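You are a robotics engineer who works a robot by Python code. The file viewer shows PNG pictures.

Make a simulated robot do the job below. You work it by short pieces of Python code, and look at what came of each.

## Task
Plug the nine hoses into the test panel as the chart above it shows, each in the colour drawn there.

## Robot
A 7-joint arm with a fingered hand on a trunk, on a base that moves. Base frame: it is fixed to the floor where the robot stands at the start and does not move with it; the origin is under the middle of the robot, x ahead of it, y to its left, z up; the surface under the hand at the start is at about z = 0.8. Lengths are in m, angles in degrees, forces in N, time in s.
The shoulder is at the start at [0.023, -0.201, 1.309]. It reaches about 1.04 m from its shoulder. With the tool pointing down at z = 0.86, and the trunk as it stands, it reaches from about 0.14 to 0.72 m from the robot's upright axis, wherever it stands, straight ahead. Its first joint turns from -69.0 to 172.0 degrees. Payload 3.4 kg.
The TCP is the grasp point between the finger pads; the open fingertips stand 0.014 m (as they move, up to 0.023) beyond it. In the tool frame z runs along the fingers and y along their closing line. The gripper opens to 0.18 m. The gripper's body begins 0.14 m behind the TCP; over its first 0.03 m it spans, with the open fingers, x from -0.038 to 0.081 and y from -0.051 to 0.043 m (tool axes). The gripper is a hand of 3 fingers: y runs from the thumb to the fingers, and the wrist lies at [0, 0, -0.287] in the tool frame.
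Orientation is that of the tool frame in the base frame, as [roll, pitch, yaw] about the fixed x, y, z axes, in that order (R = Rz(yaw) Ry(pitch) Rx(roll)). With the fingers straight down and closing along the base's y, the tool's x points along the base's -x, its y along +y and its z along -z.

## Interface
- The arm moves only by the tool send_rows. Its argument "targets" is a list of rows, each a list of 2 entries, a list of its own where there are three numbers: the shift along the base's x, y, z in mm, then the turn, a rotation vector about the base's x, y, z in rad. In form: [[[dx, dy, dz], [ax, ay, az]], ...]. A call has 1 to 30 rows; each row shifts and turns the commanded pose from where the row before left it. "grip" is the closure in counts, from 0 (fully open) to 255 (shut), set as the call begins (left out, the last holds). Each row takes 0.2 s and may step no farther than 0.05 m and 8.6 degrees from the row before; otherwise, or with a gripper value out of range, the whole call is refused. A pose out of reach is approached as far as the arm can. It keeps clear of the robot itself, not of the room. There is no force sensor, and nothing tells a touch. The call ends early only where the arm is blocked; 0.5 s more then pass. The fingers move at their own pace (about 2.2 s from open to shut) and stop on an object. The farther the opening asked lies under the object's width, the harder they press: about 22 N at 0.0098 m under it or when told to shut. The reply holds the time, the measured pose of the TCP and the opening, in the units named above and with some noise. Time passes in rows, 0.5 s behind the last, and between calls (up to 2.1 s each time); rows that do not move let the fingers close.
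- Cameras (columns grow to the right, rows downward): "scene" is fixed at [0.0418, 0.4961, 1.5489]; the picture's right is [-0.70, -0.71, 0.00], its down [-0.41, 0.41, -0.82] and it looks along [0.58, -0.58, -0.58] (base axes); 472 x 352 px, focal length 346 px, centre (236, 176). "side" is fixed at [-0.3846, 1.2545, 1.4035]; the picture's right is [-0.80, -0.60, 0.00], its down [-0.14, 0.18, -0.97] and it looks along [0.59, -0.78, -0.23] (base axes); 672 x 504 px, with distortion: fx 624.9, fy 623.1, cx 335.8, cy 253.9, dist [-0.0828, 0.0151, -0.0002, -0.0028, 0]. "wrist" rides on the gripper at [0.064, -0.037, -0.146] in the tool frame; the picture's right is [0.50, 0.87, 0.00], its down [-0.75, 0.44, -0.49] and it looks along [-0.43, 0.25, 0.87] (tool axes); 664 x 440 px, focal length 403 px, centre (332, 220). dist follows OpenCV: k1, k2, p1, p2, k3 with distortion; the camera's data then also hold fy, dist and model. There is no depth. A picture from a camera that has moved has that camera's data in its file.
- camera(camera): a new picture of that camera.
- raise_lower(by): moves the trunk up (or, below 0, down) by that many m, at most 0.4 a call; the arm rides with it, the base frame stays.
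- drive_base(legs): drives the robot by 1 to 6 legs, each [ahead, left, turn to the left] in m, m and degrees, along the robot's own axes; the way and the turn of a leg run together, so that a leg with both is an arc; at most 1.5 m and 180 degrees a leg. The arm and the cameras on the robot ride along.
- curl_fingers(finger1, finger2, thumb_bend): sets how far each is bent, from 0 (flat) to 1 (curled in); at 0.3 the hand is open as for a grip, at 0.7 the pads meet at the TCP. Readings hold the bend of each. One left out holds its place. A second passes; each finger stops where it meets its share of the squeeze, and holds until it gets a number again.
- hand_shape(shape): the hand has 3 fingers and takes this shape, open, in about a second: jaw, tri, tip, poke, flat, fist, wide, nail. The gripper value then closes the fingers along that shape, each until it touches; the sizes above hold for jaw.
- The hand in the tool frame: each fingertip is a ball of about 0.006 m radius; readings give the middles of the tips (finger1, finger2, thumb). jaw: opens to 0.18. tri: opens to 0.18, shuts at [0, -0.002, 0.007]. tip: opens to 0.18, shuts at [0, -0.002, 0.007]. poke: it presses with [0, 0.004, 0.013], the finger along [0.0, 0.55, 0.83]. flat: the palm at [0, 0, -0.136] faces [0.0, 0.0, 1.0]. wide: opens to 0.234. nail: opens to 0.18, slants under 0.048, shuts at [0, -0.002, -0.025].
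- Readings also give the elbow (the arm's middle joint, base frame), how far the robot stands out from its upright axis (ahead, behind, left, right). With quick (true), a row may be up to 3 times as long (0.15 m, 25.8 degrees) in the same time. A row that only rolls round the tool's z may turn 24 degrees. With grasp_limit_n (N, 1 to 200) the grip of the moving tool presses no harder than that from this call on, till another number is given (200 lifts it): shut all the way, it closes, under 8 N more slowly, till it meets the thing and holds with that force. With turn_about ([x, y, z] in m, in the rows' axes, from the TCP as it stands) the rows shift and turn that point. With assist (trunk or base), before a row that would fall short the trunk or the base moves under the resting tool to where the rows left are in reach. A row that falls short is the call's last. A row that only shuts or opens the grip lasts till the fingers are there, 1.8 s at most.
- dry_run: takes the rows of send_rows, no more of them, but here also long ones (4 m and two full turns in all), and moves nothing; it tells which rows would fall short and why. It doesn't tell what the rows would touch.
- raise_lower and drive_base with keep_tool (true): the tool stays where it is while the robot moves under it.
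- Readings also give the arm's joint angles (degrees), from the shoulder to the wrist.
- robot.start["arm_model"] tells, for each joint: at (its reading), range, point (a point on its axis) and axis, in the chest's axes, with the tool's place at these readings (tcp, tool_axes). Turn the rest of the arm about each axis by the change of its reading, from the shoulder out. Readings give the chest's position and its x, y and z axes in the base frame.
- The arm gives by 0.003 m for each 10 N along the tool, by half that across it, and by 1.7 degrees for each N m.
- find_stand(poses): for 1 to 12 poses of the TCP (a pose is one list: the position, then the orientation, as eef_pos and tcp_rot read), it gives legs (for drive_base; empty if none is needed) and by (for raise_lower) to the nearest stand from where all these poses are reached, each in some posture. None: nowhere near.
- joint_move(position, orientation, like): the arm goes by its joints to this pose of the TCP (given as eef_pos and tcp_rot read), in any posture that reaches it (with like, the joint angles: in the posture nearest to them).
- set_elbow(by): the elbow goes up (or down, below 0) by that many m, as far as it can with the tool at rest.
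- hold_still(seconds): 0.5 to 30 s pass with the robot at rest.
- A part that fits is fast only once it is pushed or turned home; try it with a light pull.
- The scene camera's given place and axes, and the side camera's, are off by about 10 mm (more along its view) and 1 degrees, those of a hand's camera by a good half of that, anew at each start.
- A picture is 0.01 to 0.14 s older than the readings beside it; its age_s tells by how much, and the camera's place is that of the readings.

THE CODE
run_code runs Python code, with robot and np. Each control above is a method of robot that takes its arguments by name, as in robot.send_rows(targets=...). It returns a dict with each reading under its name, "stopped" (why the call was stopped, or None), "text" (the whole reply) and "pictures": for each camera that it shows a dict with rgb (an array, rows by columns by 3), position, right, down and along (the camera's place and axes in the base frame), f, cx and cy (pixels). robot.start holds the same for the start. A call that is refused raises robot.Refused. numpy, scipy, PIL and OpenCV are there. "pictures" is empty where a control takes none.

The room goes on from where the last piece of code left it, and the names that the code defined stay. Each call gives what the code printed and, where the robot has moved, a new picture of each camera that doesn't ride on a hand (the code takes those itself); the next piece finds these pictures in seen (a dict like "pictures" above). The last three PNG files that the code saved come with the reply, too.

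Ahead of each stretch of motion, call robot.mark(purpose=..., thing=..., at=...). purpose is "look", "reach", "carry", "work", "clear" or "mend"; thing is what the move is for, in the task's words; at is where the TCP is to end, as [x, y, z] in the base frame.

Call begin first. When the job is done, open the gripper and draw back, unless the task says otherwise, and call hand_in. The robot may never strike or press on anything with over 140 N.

Request:
begin()

```text
The code runs in /workdir/runs/start0.
time_s: 0.0
eef_pos: [0.3418, 0.123, 1.3248]
tcp_rot: [179.9, -0.1, 180.0]
gripper_width: 0.18
shape: jaw
bend: [0.3, 0.3, 0.3]
fingertips: [[0.084, 0.0482, 0.0063], [-0.0832, 0.0479, 0.0063], [0.0002, -0.0957, 0.0073]]
joint angles: [130.4, 8.7, -91.4, 87.4, -50.9, 96.2, 170.3]
elbow: [0.3191, -0.2265, 1.5543]
trunk travel left (down, up): [-0.415, 0.128]
robot x, y, heading: [0.0031, -0.0004, 0.1]
stands out: [0.451, 0.258, 0.242, 0.292]
chest position: [0.0064, -0.0035, 1.3078]
chest axes: [[0.9999, 0.0, -0.0135], [0.0, 1.0, 0.0018], [0.0135, -0.0018, 0.9999]]
at 0 s; pictures: scene, side
```

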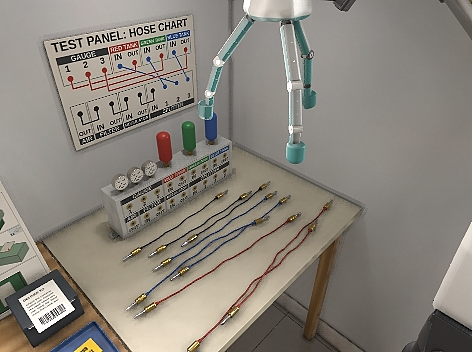

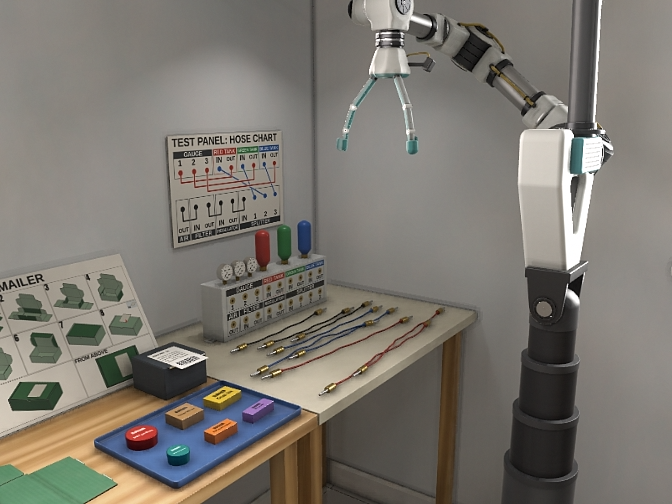

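```python
import numpy as np, cv2
from PIL import Image
print(robot.start.keys())
for k,v in robot.start.items():
    if k not in('pictures','text'): print(k, v)
for n,p in robot.start['pictures'].items():
    print(n,{k:v for k,v in p.items() if k!='rgb'})
def save(im,name,box=None,s=1):
    if box: im=im[box[1]:box[3],box[0]:box[2]]
    im=cv2.resize(im,None,fx=s,fy=s,interpolation=cv2.INTER_CUBIC)
    Image.fromarray(im).save(name)
w=robot.camera(camera='wrist')
print(w['text'])
p=w['pictures']['wrist']; print({k:v for k,v in p.items() if k!='rgb'})
save(p['rgb'],'w.png',s=2)
save(robot.start['pictures']['scene']['rgb'],'a.png',(30,0,370,352),4)
save(robot.start['pictures']['side']['rgb'],'b.png',(150,110,480,420),4)
```

```text
dict_keys(['stopped', 'text', 'time_s', 'eef_pos', 'tcp_rot', 'gripper_width', 'shape', 'bend', 'fingertips', 'joint angles', 'elbow', 'trunk travel left (down, up)', 'robot x, y, heading', 'stands out', 'chest position', 'chest axes', 'pictures', 'arm_model'])
stopped None
time_s 0.0
eef_pos [0.3418, 0.123, 1.3248]
tcp_rot [179.9, -0.1, 180.0]
gripper_width 0.18
shape jaw
bend [0.3, 0.3, 0.3]
fingertips [[0.084, 0.0482, 0.0063], [-0.0832, 0.0479, 0.0063], [0.0002, -0.0957, 0.0073]]
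joint angles [130.4, 8.7, -91.4, 87.4, -50.9, 96.2, 170.3]
elbow [0.3191, -0.2265, 1.5543]
trunk travel left (down, up) [-0.415, 0.128]
robot x, y, heading [0.0031, -0.0004, 0.1]
stands out [0.451, 0.258, 0.242, 0.292]
chest position [0.0064, -0.0035, 1.3078]
chest axes [[0.9999, 0.0, -0.0135], [0.0, 1.0, 0.0018], [0.0135, -0.0018, 0.9999]]
arm_model {'at': [130.42, 8.74, -91.36, 87.38, -50.89, 96.2, 170.34], 'range': [[-66.0, 170.0], [-23.0, 147.0], [-147.0, 147.0], [2.0, 144.0], [-164.0, 164.0], [-115.0, 115.0], [-172.0, 172.0]], 'point': [[0.0166, -0.1237, 0.0008], [0.0166, -0.1986, 0.0009], [0.1033, -0.216, 0.0752], [0.3097, -0.2249, 0.2509], [0.3523, -0.1198, 0.2837], [0.3268, 0.1281, 0.3089], [0.3276, 0.128, 0.2539]], 'axis': [[0.0, -1.0, 0.0018], [0.6504, -0.0014, -0.7596], [0.7508, -0.1508, 0.6431], [-0.6475, 0.0248, 0.7617], [0.1651, 0.9803, 0.1084], [-0.9857, 0.1677, -0.0152], [0.0151, -0.0021, -0.9999]], 'slides': [False, False, False, False, False, False, False], 'tcp': [0.3311, 0.1275, 0.0217], 'tool_axes': [[-0.9999, -0.0001, -0.0151], [-0.0001, 1.0, -0.0021], [0.0151, -0.0021, -0.9999]]}
scene {'position': array([0.0418, 0.4961, 1.5489]), 'right': array([-0.7042, -0.71  ,  0.    ]), 'down': array([-0.4091,  0.4057, -0.8173]), 'along': array([ 0.5803, -0.5756, -0.5762]), 'f': 345.7, 'cx': 236.0, 'cy': 176.0, 'age_s': 0.11}
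wrist {'position': array([0.2777, 0.0871, 1.4698]), 'right': array([-0.4997,  0.8662,  0.0009]), 'down': array([0.7542, 0.4346, 0.4922]), 'along': array([ 0.426 ,  0.2467, -0.8704]), 'f': 403.0, 'cx': 332.0, 'cy': 220.0, 'age_s': 0.109}
side {'position': array([-0.3846,  1.2545,  1.4035]), 'right': array([-0.7977, -0.603 ,  0.    ]), 'down': array([-0.1397,  0.1848, -0.9728]), 'along': array([ 0.5866, -0.776 , -0.2317]), 'f': 624.9, 'cx': 335.8, 'cy': 253.9, 'fy': 623.1, 'dist': array([-0.0828,  0.0151, -0.0002, -0.0028,  0.    ]), 'model': 'radial', 'age_s': 0.108}
taken
{'position': array([0.2777, 0.0871, 1.4698]), 'right': array([-0.4997,  0.8662,  0.0009]), 'down': array([0.7542, 0.4346, 0.4922]), 'along': array([ 0.426 ,  0.2467, -0.8704]), 'f': 403.0, 'cx': 332.0, 'cy': 220.0, 'age_s': 0.109}
at 0 s; pictures: w.png, a.png, b.png
```

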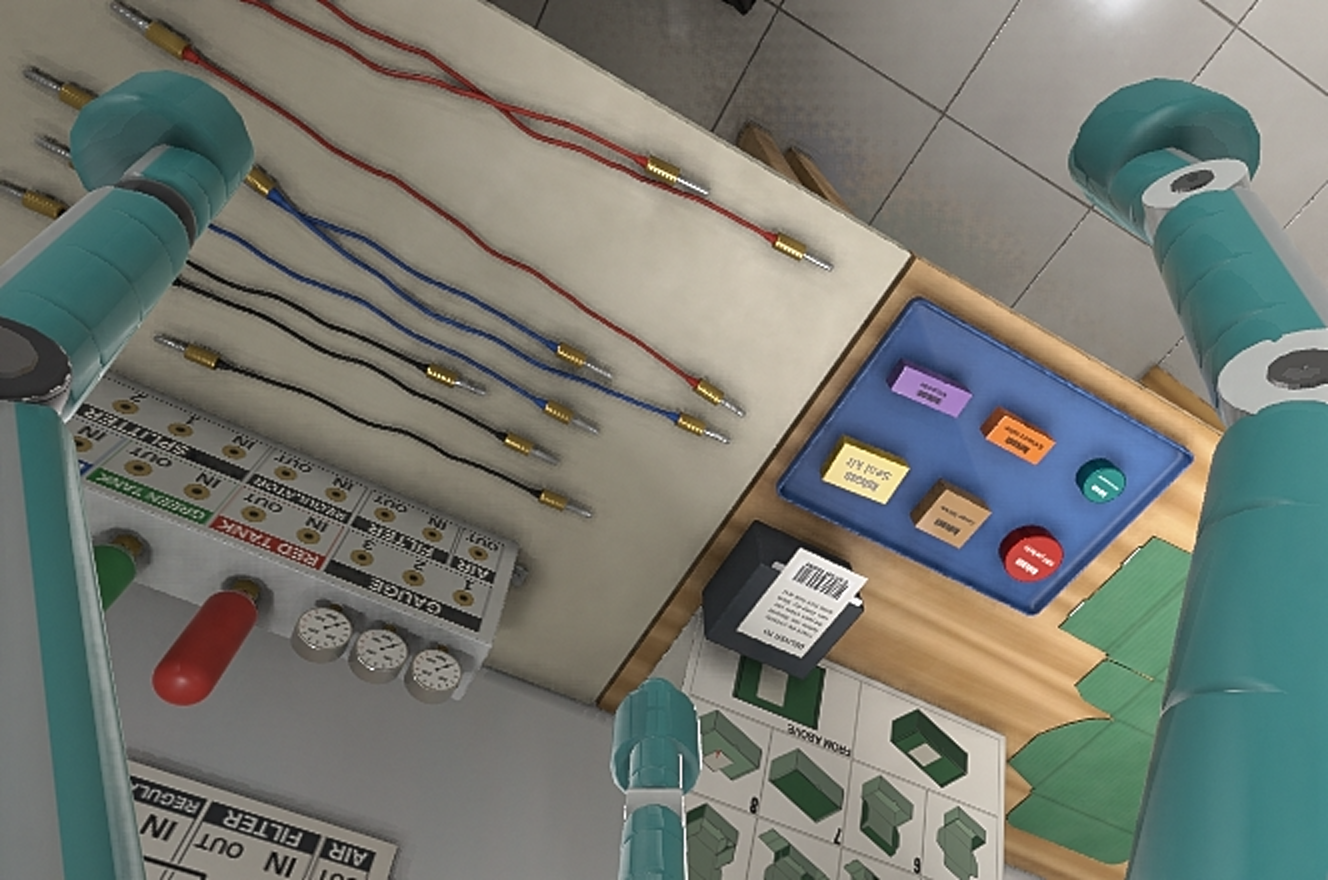

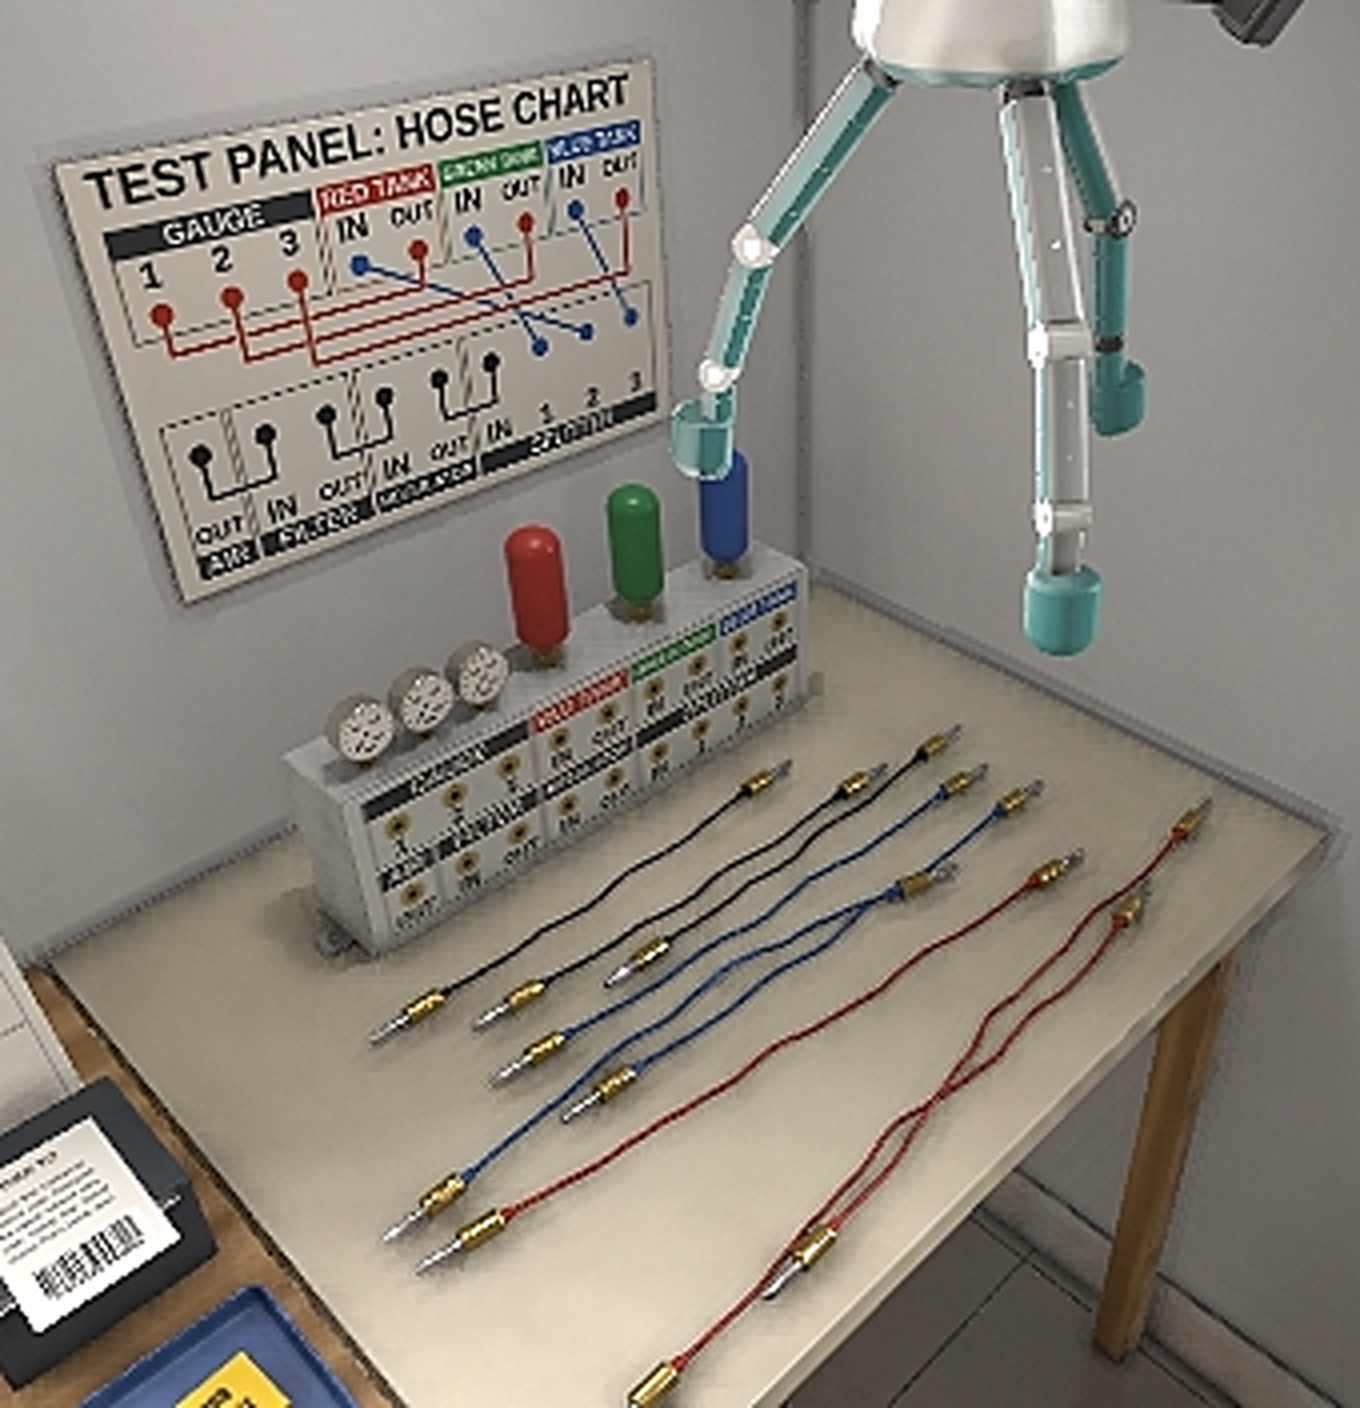

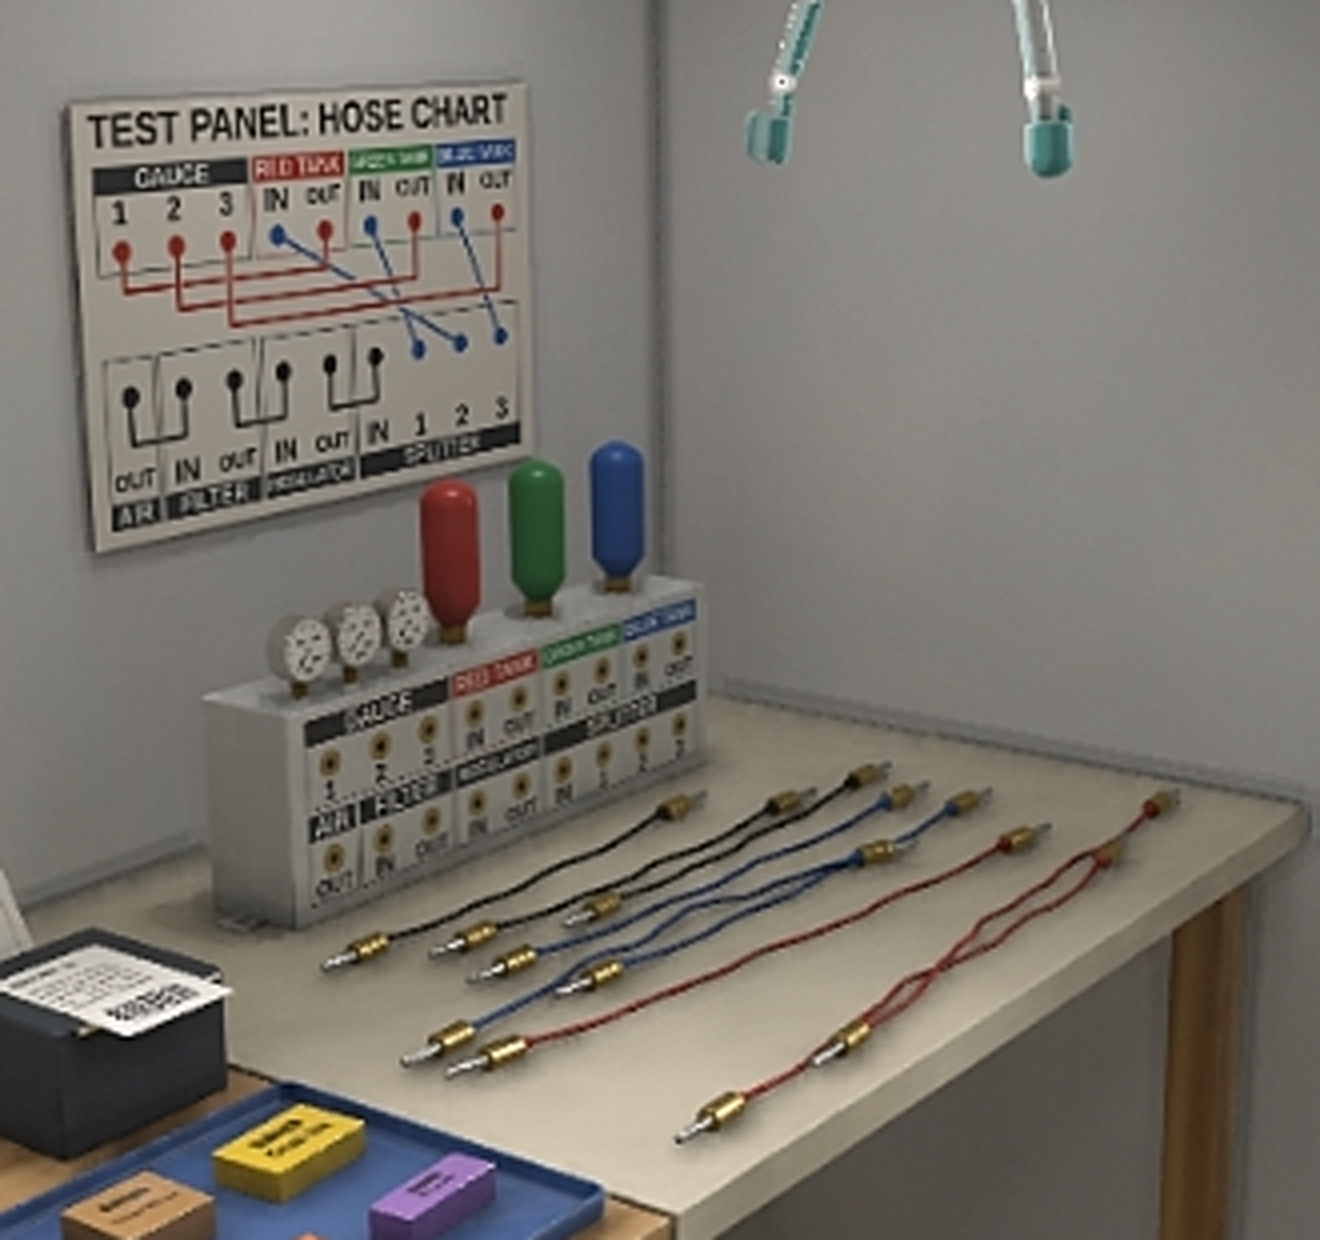

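```python
def avg(cam,n=6):
    ps=[robot.camera(camera=cam)['pictures'][cam] for i in range(n)]
    p=dict(ps[-1]); p['rgb']=np.mean([q['rgb'].astype(float) for q in ps],0).round().astype(np.uint8)
    for k in('position','right','down','along'): p[k]=np.mean([q[k] for q in ps],0)
    return p
S0=avg('scene'); D0=avg('side'); W0=avg('wrist')
save(S0['rgb'],'a.png',(40,10,205,155),8)
save(D0['rgb'],'b.png',(160,125,290,255),9)
save(D0['rgb'],'c.png',(195,240,335,350),9)
r=robot.camera(camera='side'); print(r)if 0 else print(r['text'])
```

```text
taken
at 0 s; pictures: a.png, b.png, c.png
```

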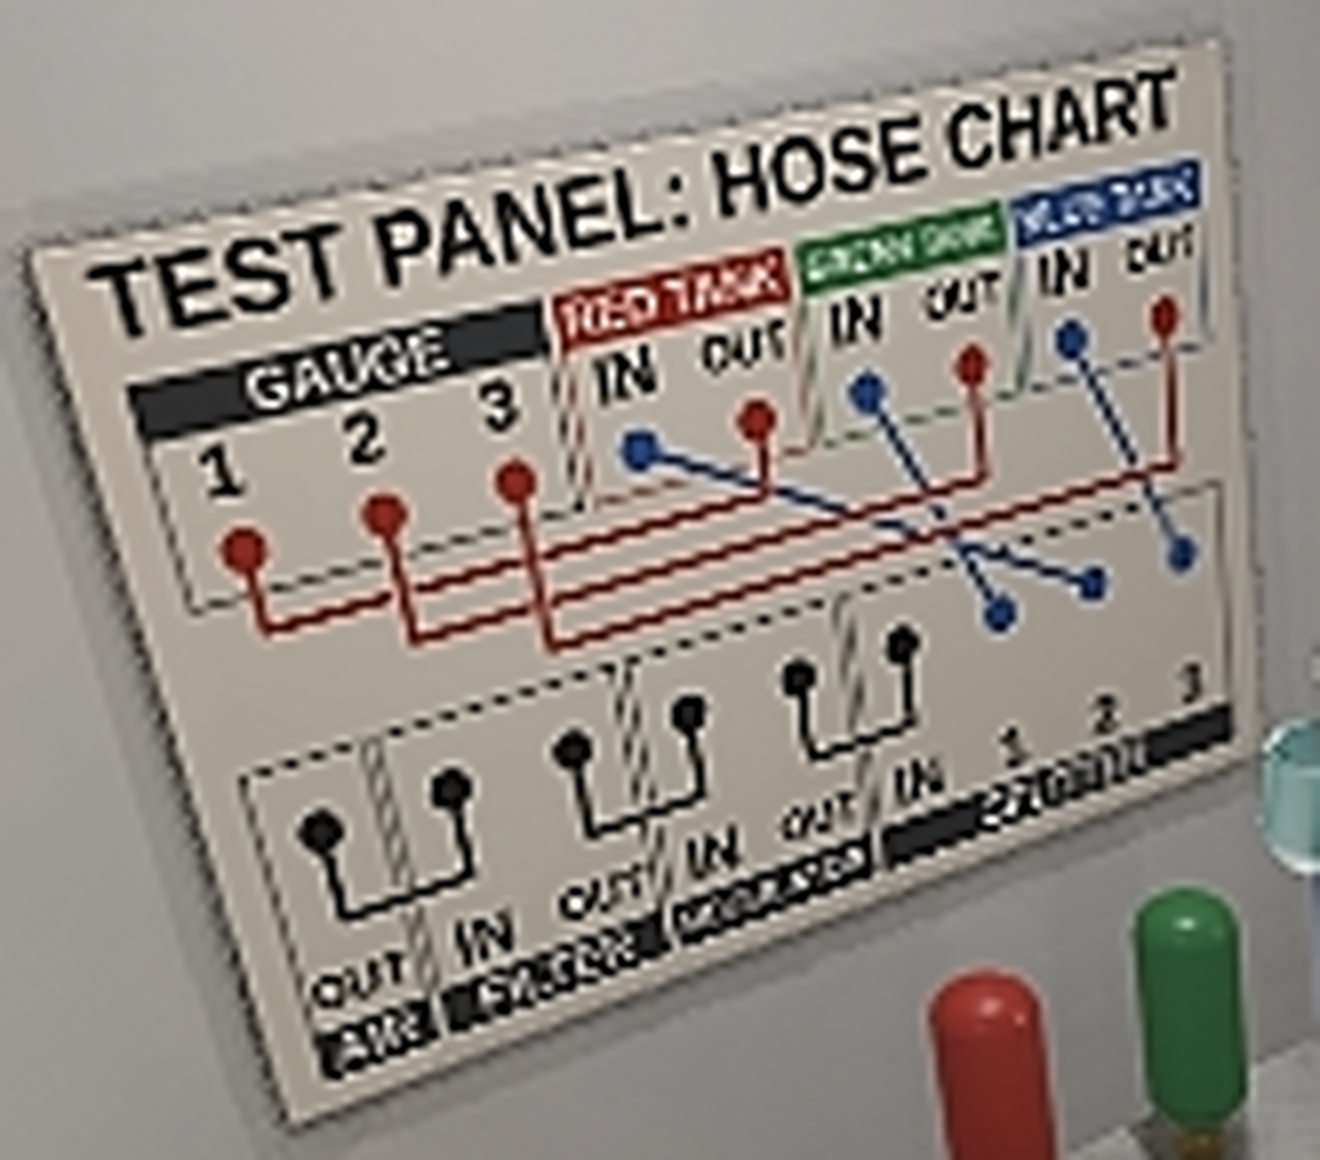

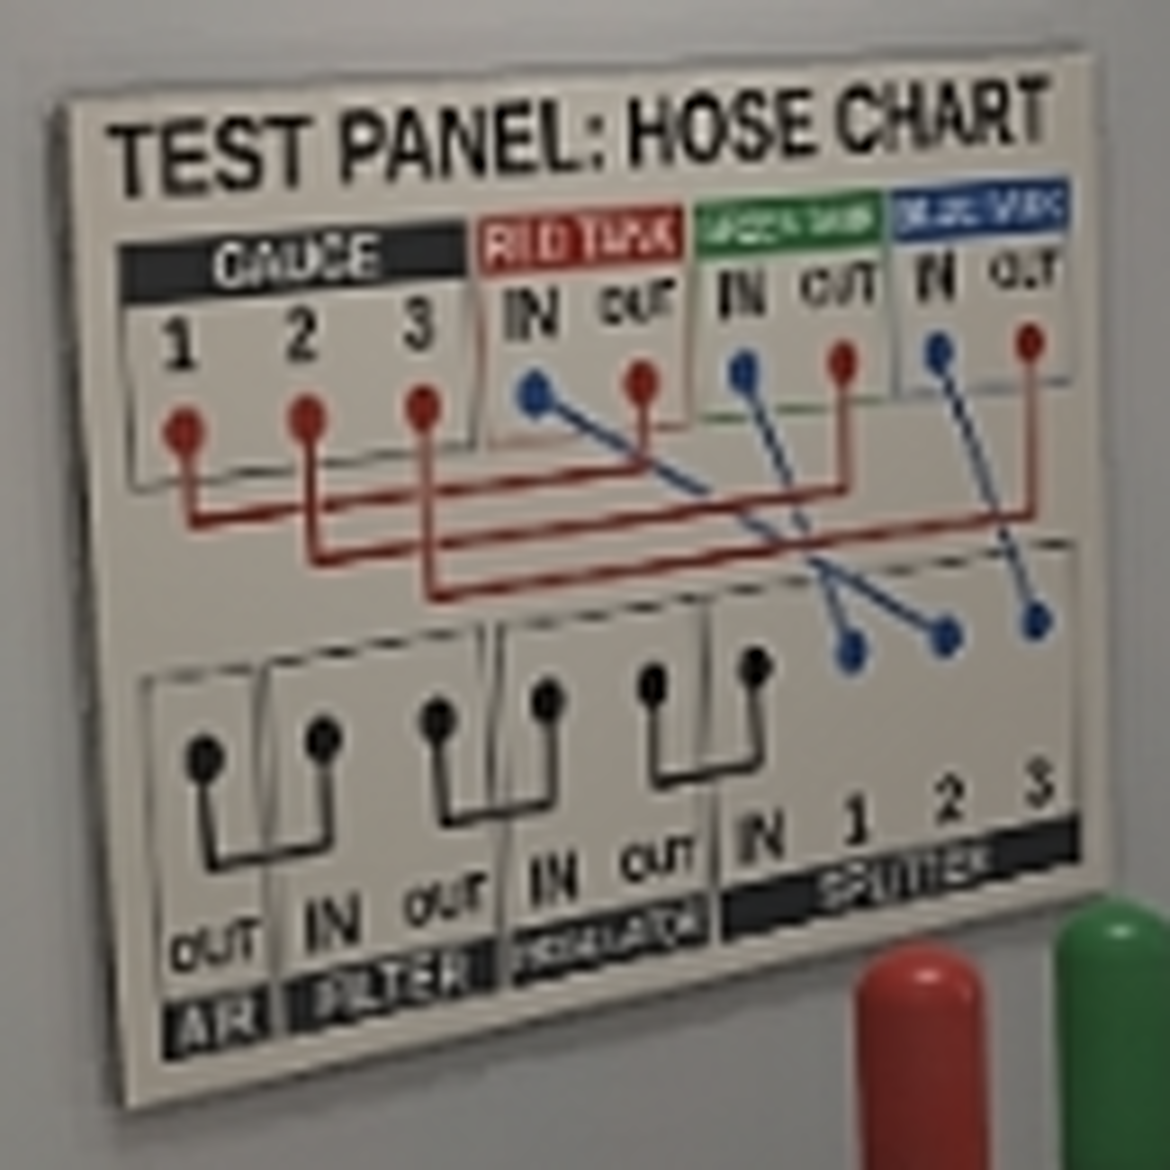

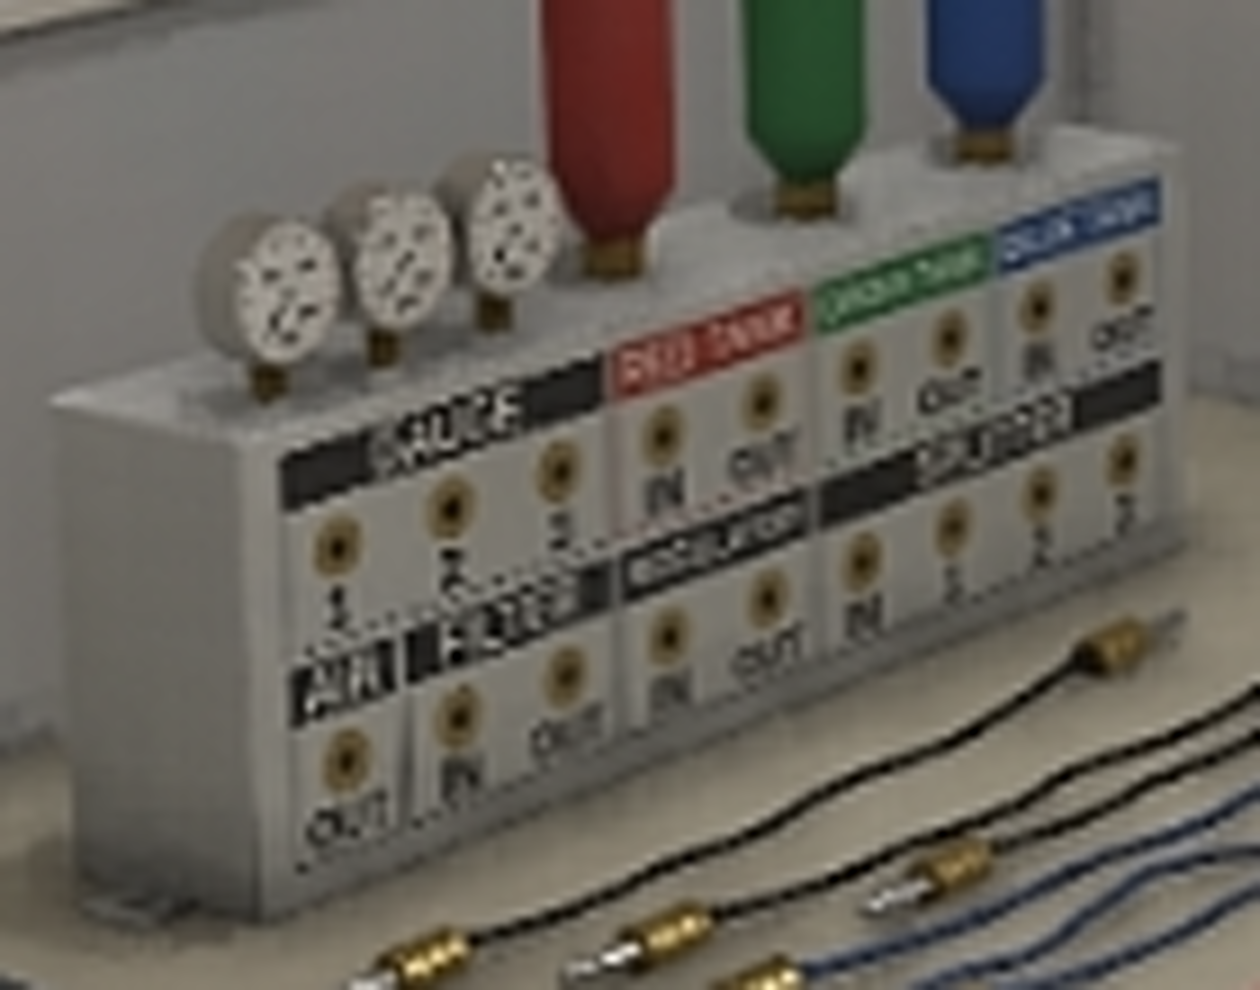

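```python
def grid(im,name,box,s,step=10):
    sub=im[box[1]:box[3],box[0]:box[2]]
    o=cv2.resize(sub,None,fx=s,fy=s,interpolation=cv2.INTER_CUBIC).copy()
    for x in range((box[0]//step+1)*step,box[2],step):
        X=int((x-box[0]+.5)*s); cv2.line(o,(X,0),(X,8),(255,255,0),1); cv2.putText(o,str(x),(X-12,22),0,0.4,(255,255,0),1)
    for y in range((box[1]//step+1)*step,box[3],step):
        Y=int((y-box[1]+.5)*s); cv2.line(o,(0,Y),(8,Y),(255,255,0),1); cv2.putText(o,str(y),(10,Y+4),0,0.4,(255,255,0),1)
    Image.fromarray(o).save(name)
save(S0['rgb'],'a.png',(100,130,240,250),10)
save(W0['rgb'],'b.png',(20,170,280,360),5)
save(S0['rgb'],'c.png',(115,170,345,352),6)
```

```text
at 0 s; pictures: a.png, b.png, c.png
```

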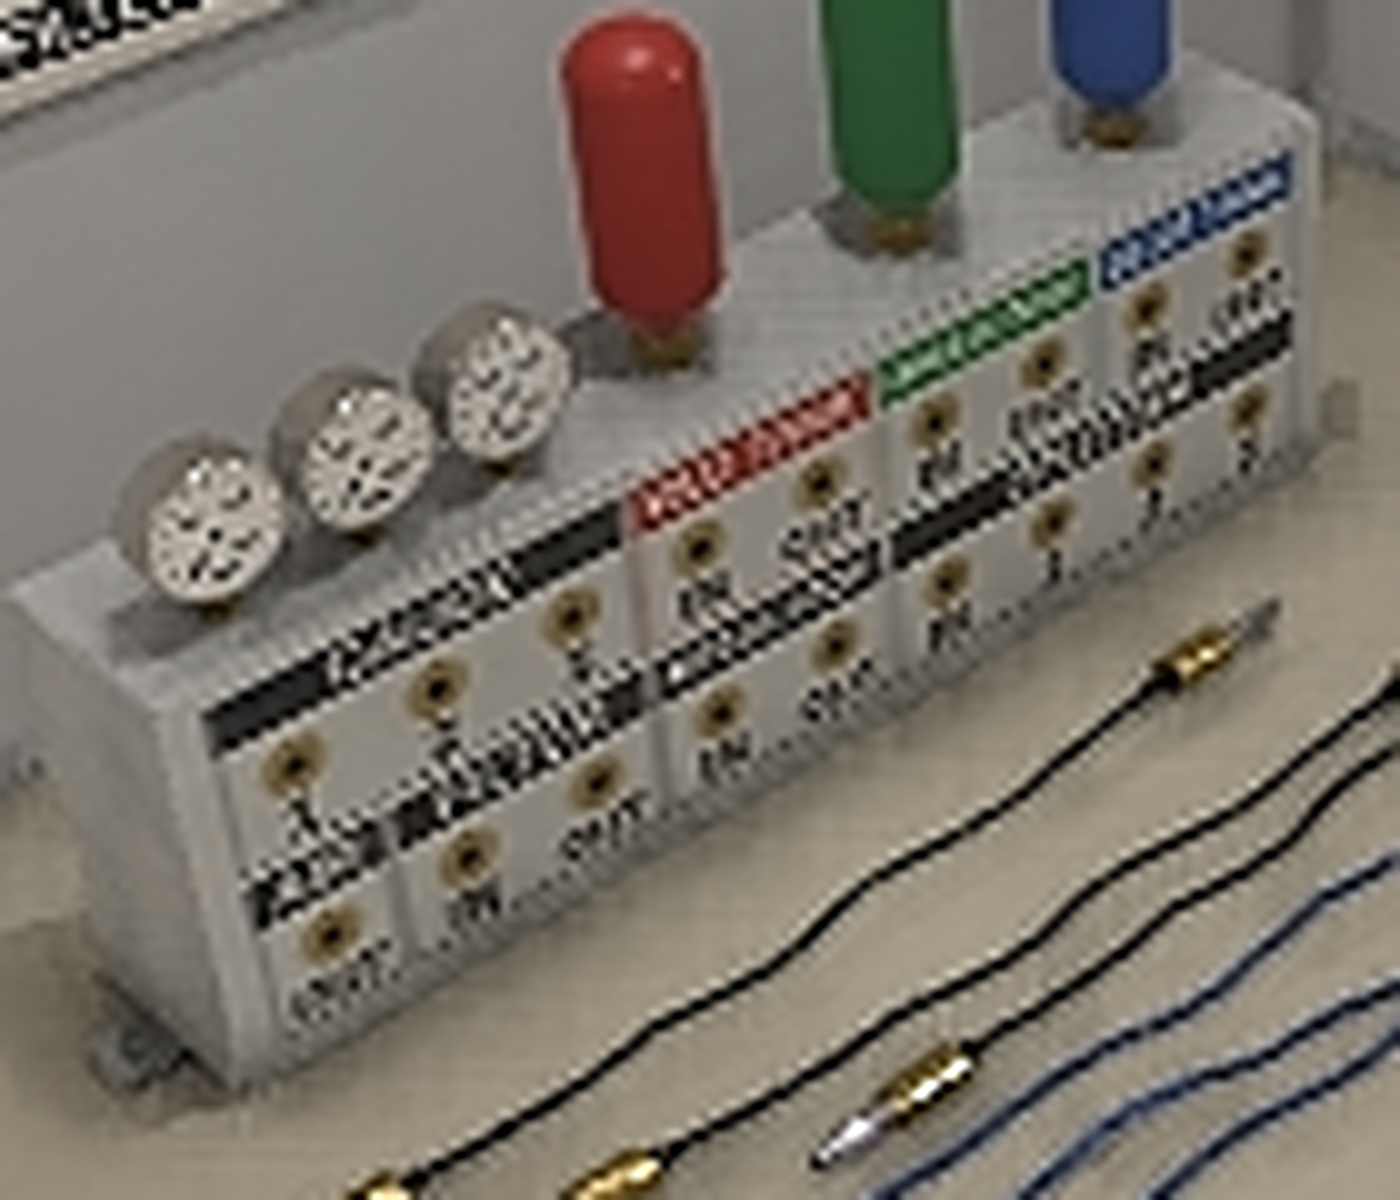

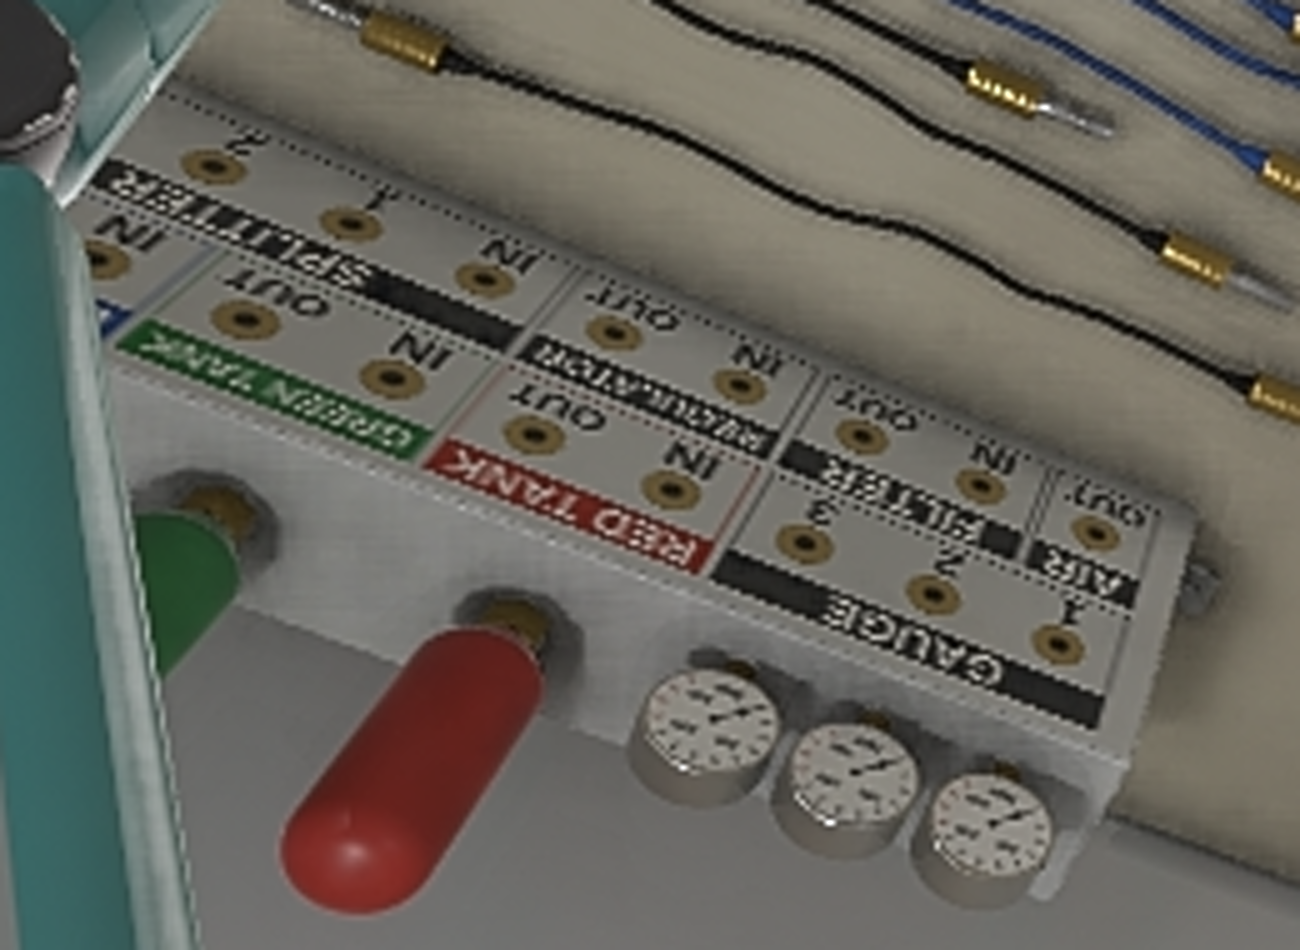

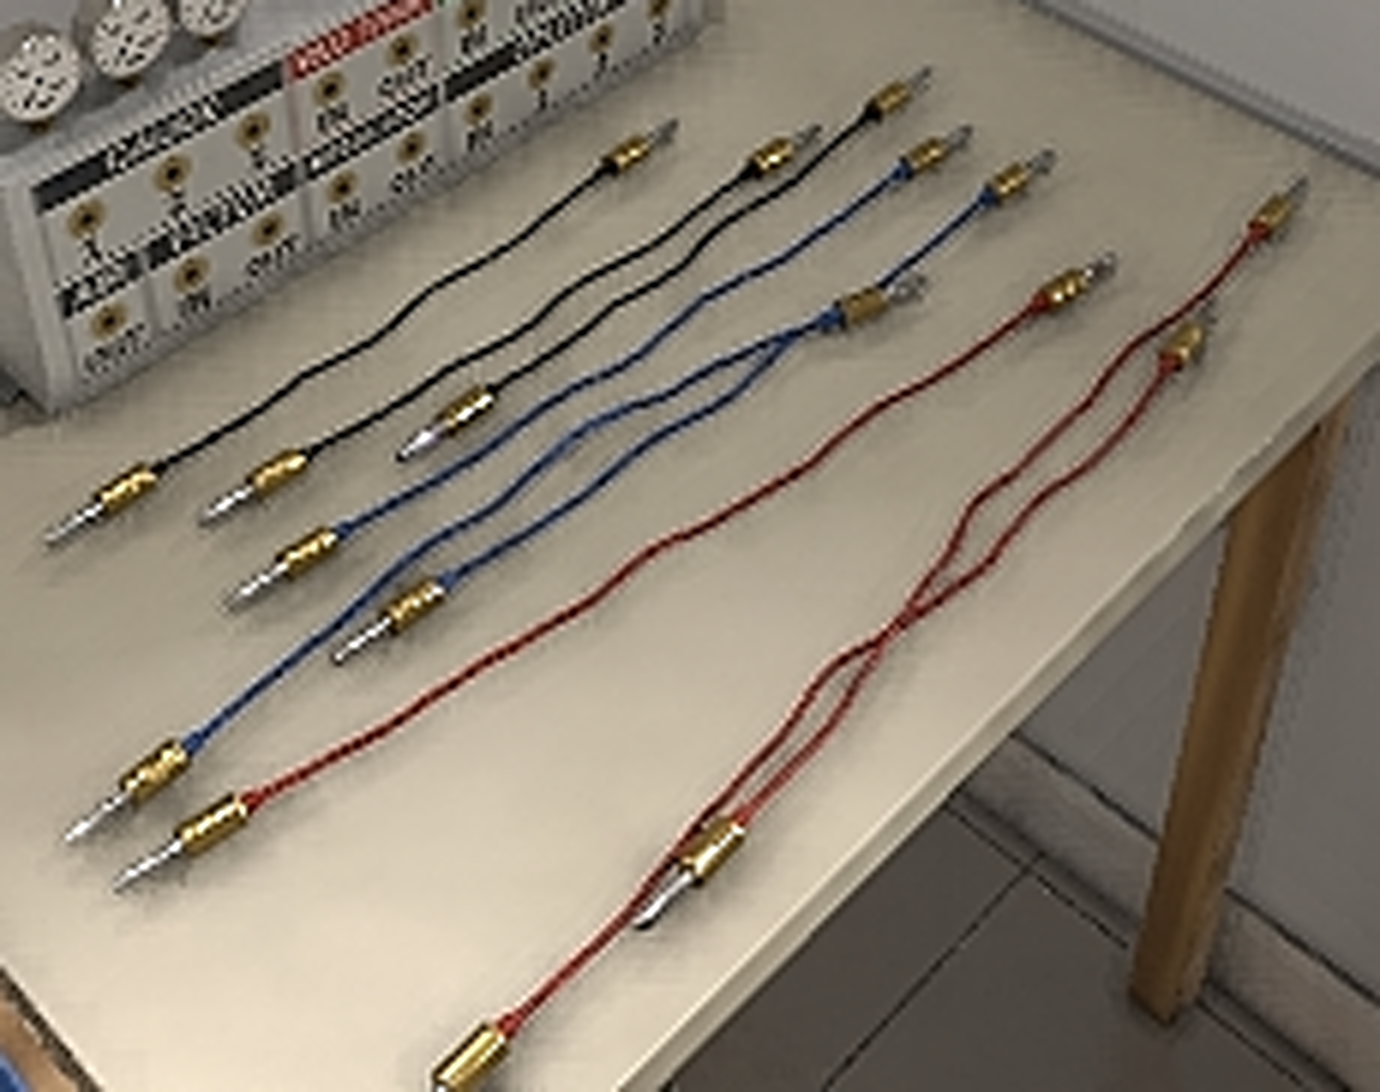

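```python
from scipy.spatial.transform import Rotation as Ro
from scipy.optimize import least_squares
def camR(p): return np.array([p['right'],p['down'],p['along']]).T
def proj(p,X):
    X=np.atleast_2d(X); c=(X-p['position'])@camR(p)
    x=c[:,0]/c[:,2]; y=c[:,1]/c[:,2]
    if 'dist' in p:
        k1,k2,p1,p2,k3=p['dist']; r2=x*x+y*y; f=1+k1*r2+k2*r2*r2+k3*r2**3
        x,y=x*f+2*p1*x*y+p2*(r2+2*x*x), y*f+p1*(r2+2*y*y)+2*p2*x*y
    return np.c_[p['f']*x+p['cx'],p.get('fy',p['f'])*y+p['cy']]
def ray(p,uv):
    x=(uv[0]-p['cx'])/p['f']; y=(uv[1]-p['cy'])/p.get('fy',p['f'])
    if 'dist' in p:
        x,y=cv2.undistortPoints(np.array([[[x,y]]],float),np.eye(3),np.array(p['dist']))[0,0]
    d=camR(p)@np.array([x,y,1.]); return d/np.linalg.norm(d)
def onz(p,uv,z):
    d=ray(p,uv); return p['position']+d*(z-p['position'][2])/d[2]
def tri(obs):
    A=np.zeros((3,3));b=np.zeros(3)
    for p,uv in obs:
        d=ray(p,uv);M=np.eye(3)-np.outer(d,d);A+=M;b+=M@p['position']
    return np.linalg.solve(A,b)
def un(pts,x0,y0,s): return {k:np.array([x0+v[0]/s,y0+v[1]/s]) for k,v in pts.items()}
names=['T%d'%i for i in range(1,10)]+['B%d'%i for i in range(1,10)]
oS=un(dict(zip(names,[(296,766),(437,688),(571,615),(700,548),(819,482),(934,421),(1044,362),(1148,307),(1246,253),(332,936),(467,857),(597,783),(720,712),(834,645),(945,581),(1051,522),(1152,464),(1248,408)])),100,130,10)
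oD=un(dict(zip(names,[(337,547),(452,508),(561,470),(664,436),(763,402),(859,369),(950,338),(1039,308),(1123,278),(346,761),(459,717),(566,675),(668,636),(768,598),(862,561),(953,526),(1040,493),(1124,460)])),195,240,9)
oW=un(dict(zip(names[:8]+names[9:17],[(1058,645),(933,595),(805,544),(672,490),(534,435),(393,378),(246,319),(97,260),(1096,534),(981,486),(862,436),(739,385),(614,332),(484,279),(351,223),(214,166)])),20,170,5)
oS.update(un(dict(K1L=(128,489),K1R=(628,155),K2L=(279,472),K2R=(771,157),K3L=(467,408),K3R=(891,99),U1L=(312,551),U1R=(927,155),U2L=(155,772),U2R=(863,307),U3L=(415,602),U3R=(1010,182),R1L=(214,824),R1R=(1065,288),R2L=(712,851),R2R=(1274,213),R3L=(472,1058),R3R=(1185,345)),115,170,6))
oD.update(un(dict(K1L=(370,948),K1R=(675,807),K2L=(478,936),K2R=(787,802),K3L=(604,907),K3R=(864,776),U1L=(517,962),U1R=(902,795),U2L=(453,1037),U2R=(876,851),U3L=(601,977),U3R=(963,801),R1L=(505,1053),R1R=(1019,839),R2L=(850,1038),R2R=(1163,802),R3L=(724,1109)),150,110,4))
oW.update(un(dict(K1L=(553,501),K1R=(202,355),K2L=(518,445),K3L=(443,375),U1L=(558,411),U2L=(691,424),U3L=(572,354),R1L=(710,393),R1R=(168,40),R2L=(662,169),R3L=(789,246)),0,0,2))
for k in oS:
    obs=[(c,o[k]) for c,o in((S0,oS),(D0,oD),(W0,oW)) if k in o]
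    if len(obs)>1:
        X=tri(obs); print(k,X.round(4),[ (proj(c,X)[0]-uv).round(1) for c,uv in obs])
save(W0['rgb'],'b.png',(0,0,430,280),3)
```

```text
T1 [0.7844 0.1731 0.907 ] [array([3.5, 0.9]), array([-3.4, -1.4]), array([ 1., -0.])]
T2 [0.7854 0.1255 0.9072] [array([3.5, 1. ]), array([-3.4, -1.5]), array([0.9, 0.1])]
T3 [0.7862 0.0782 0.9076] [array([3.4, 1.1]), array([-3.4, -1.5]), array([0.8, 0.1])]
T4 [0.7877 0.0305 0.9067] [array([3.2, 1.1]), array([-3.2, -1.4]), array([0.7, 0.2])]
T5 [ 0.7894 -0.0172  0.9065] [array([3.2, 1.2]), array([-3.2, -1.4]), array([0.6, 0.4])]
T6 [ 0.7902 -0.0646  0.9065] [array([3.1, 1.3]), array([-3.1, -1.3]), array([0.5, 0.4])]
T7 [ 0.7918 -0.1125  0.906 ] [array([2.9, 1.3]), array([-3. , -1.3]), array([0.2, 0.5])]
T8 [ 0.7923 -0.1593  0.9063] [array([2.7, 1.4]), array([-3. , -1.3]), array([0.1, 0.3])]
T9 [ 0.7943 -0.207   0.9063] [array([2.6, 1.3]), array([-3. , -1.3])]
B1 [0.7848 0.1736 0.841 ] [array([3.5, 0.9]), array([-3.6, -1.5]), array([ 0.9, -0. ])]
B2 [0.7857 0.1261 0.8412] [array([3.5, 1. ]), array([-3.5, -1.5]), array([0.8, 0.1])]
B3 [0.7869 0.0783 0.8411] [array([3.3, 1. ]), array([-3.4, -1.4]), array([0.7, 0.2])]
B4 [0.7886 0.0303 0.8405] [array([3.2, 1.1]), array([-3.2, -1.3]), array([0.6, 0.3])]
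B5 [ 0.7895 -0.0169  0.8407] [array([3.3, 1.2]), array([-3.3, -1.3]), array([0.5, 0.5])]
B6 [ 0.7909 -0.0646  0.8406] [array([3.1, 1.2]), array([-3.2, -1.3]), array([0.4, 0.5])]
B7 [ 0.7918 -0.112   0.8404] [array([3. , 1.2]), array([-3.1, -1.2]), array([0.4, 0.6])]
B8 [ 0.7931 -0.1597  0.8401] [array([2.8, 1.3]), array([-3. , -1.2]), array([0.2, 0.6])]
B9 [ 0.795  -0.2072  0.8403] [array([2.6, 1.2]), array([-3.1, -1.2])]
K1L [0.7129 0.2143 0.8083] [array([3.4, 1. ]), array([-4.1, -1.8]), array([ 0.6, -1. ])]
K1R [ 0.7336 -0.125   0.8061] [array([2.9, 1.2]), array([-3.1, -1.1]), array([0.2, 0.5])]
K2L [0.6724 0.1574 0.8079] [array([3.2, 0.9]), array([-4.1, -1.6]), array([ 0.6, -1.2])]
K2R [ 0.6729 -0.181   0.8073] [array([3.1, 1.2]), array([-3.6, -1.1])]
K3L [0.6415 0.068  0.8075] [array([3.1, 1.2]), array([-3.9, -1.5]), array([ 0.2, -0.7])]
K3R [ 0.666  -0.2749  0.8038] [array([2.7, 0.9]), array([-3.2, -0.7])]
U1L [0.6223 0.1745 0.8072] [array([3.3, 0.9]), array([-4. , -1.4]), array([ 0.5, -0.8])]
U1R [ 0.6137 -0.248   0.8058] [array([3., 1.]), array([-3.5, -0.7])]
U2L [0.5707 0.288  0.8095] [array([4.1, 0.4]), array([-4.6, -1.4]), array([ 1.1, -1. ])]
U2R [ 0.5521 -0.1237  0.8095] [array([3., 1.]), array([-3.4, -0.7])]
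U3L [0.5658 0.1596 0.8064] [array([3.3, 1.3]), array([-4. , -1.5]), array([ 0.1, -0.7])]
U3R [ 0.5668 -0.263   0.8055] [array([2.7, 0.7]), array([-3. , -0.5])]
R1L [0.5335 0.2853 0.8092] [array([3.8, 0.6]), array([-5. , -1.6]), array([ 0.8, -1.9])]
R1R [ 0.4901 -0.2132  0.8057] [array([2.7, 1. ]), array([-3.8, -0.6]), array([-0.7, -1.5])]
R2L [0.386  0.1501 0.8071] [array([3.7, 0.2]), array([-4.7, -0.4]), array([ 0.9, -1.5])]
R2R [ 0.4463 -0.3493  0.8043] [array([3.4, 0.6]), array([-3.8, -0.1])]
R3L [0.3859 0.2717 0.8094] [array([4.3, 0.3]), array([-5.4, -0.8]), array([ 1.1, -1.7])]
at 0 s; pictures: b.png
```

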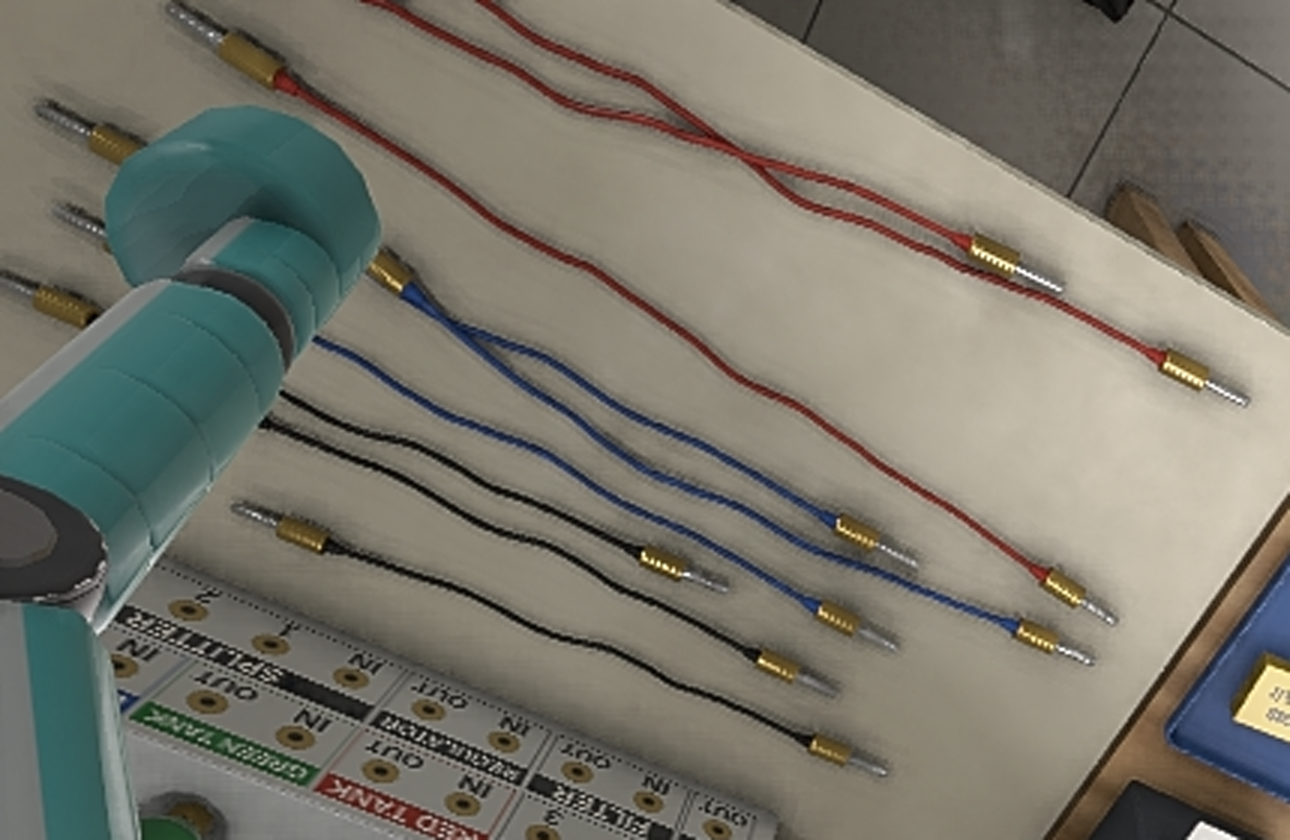

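```python
save(S0['rgb'],'a.png',(180,0,380,180),7)
save(D0['rgb'],'b.png',(320,0,470,170),7)
save(W0['rgb'],'c.png',(300,60,430,150),10)
```

```text
at 0 s; pictures: a.png, b.png, c.png
```

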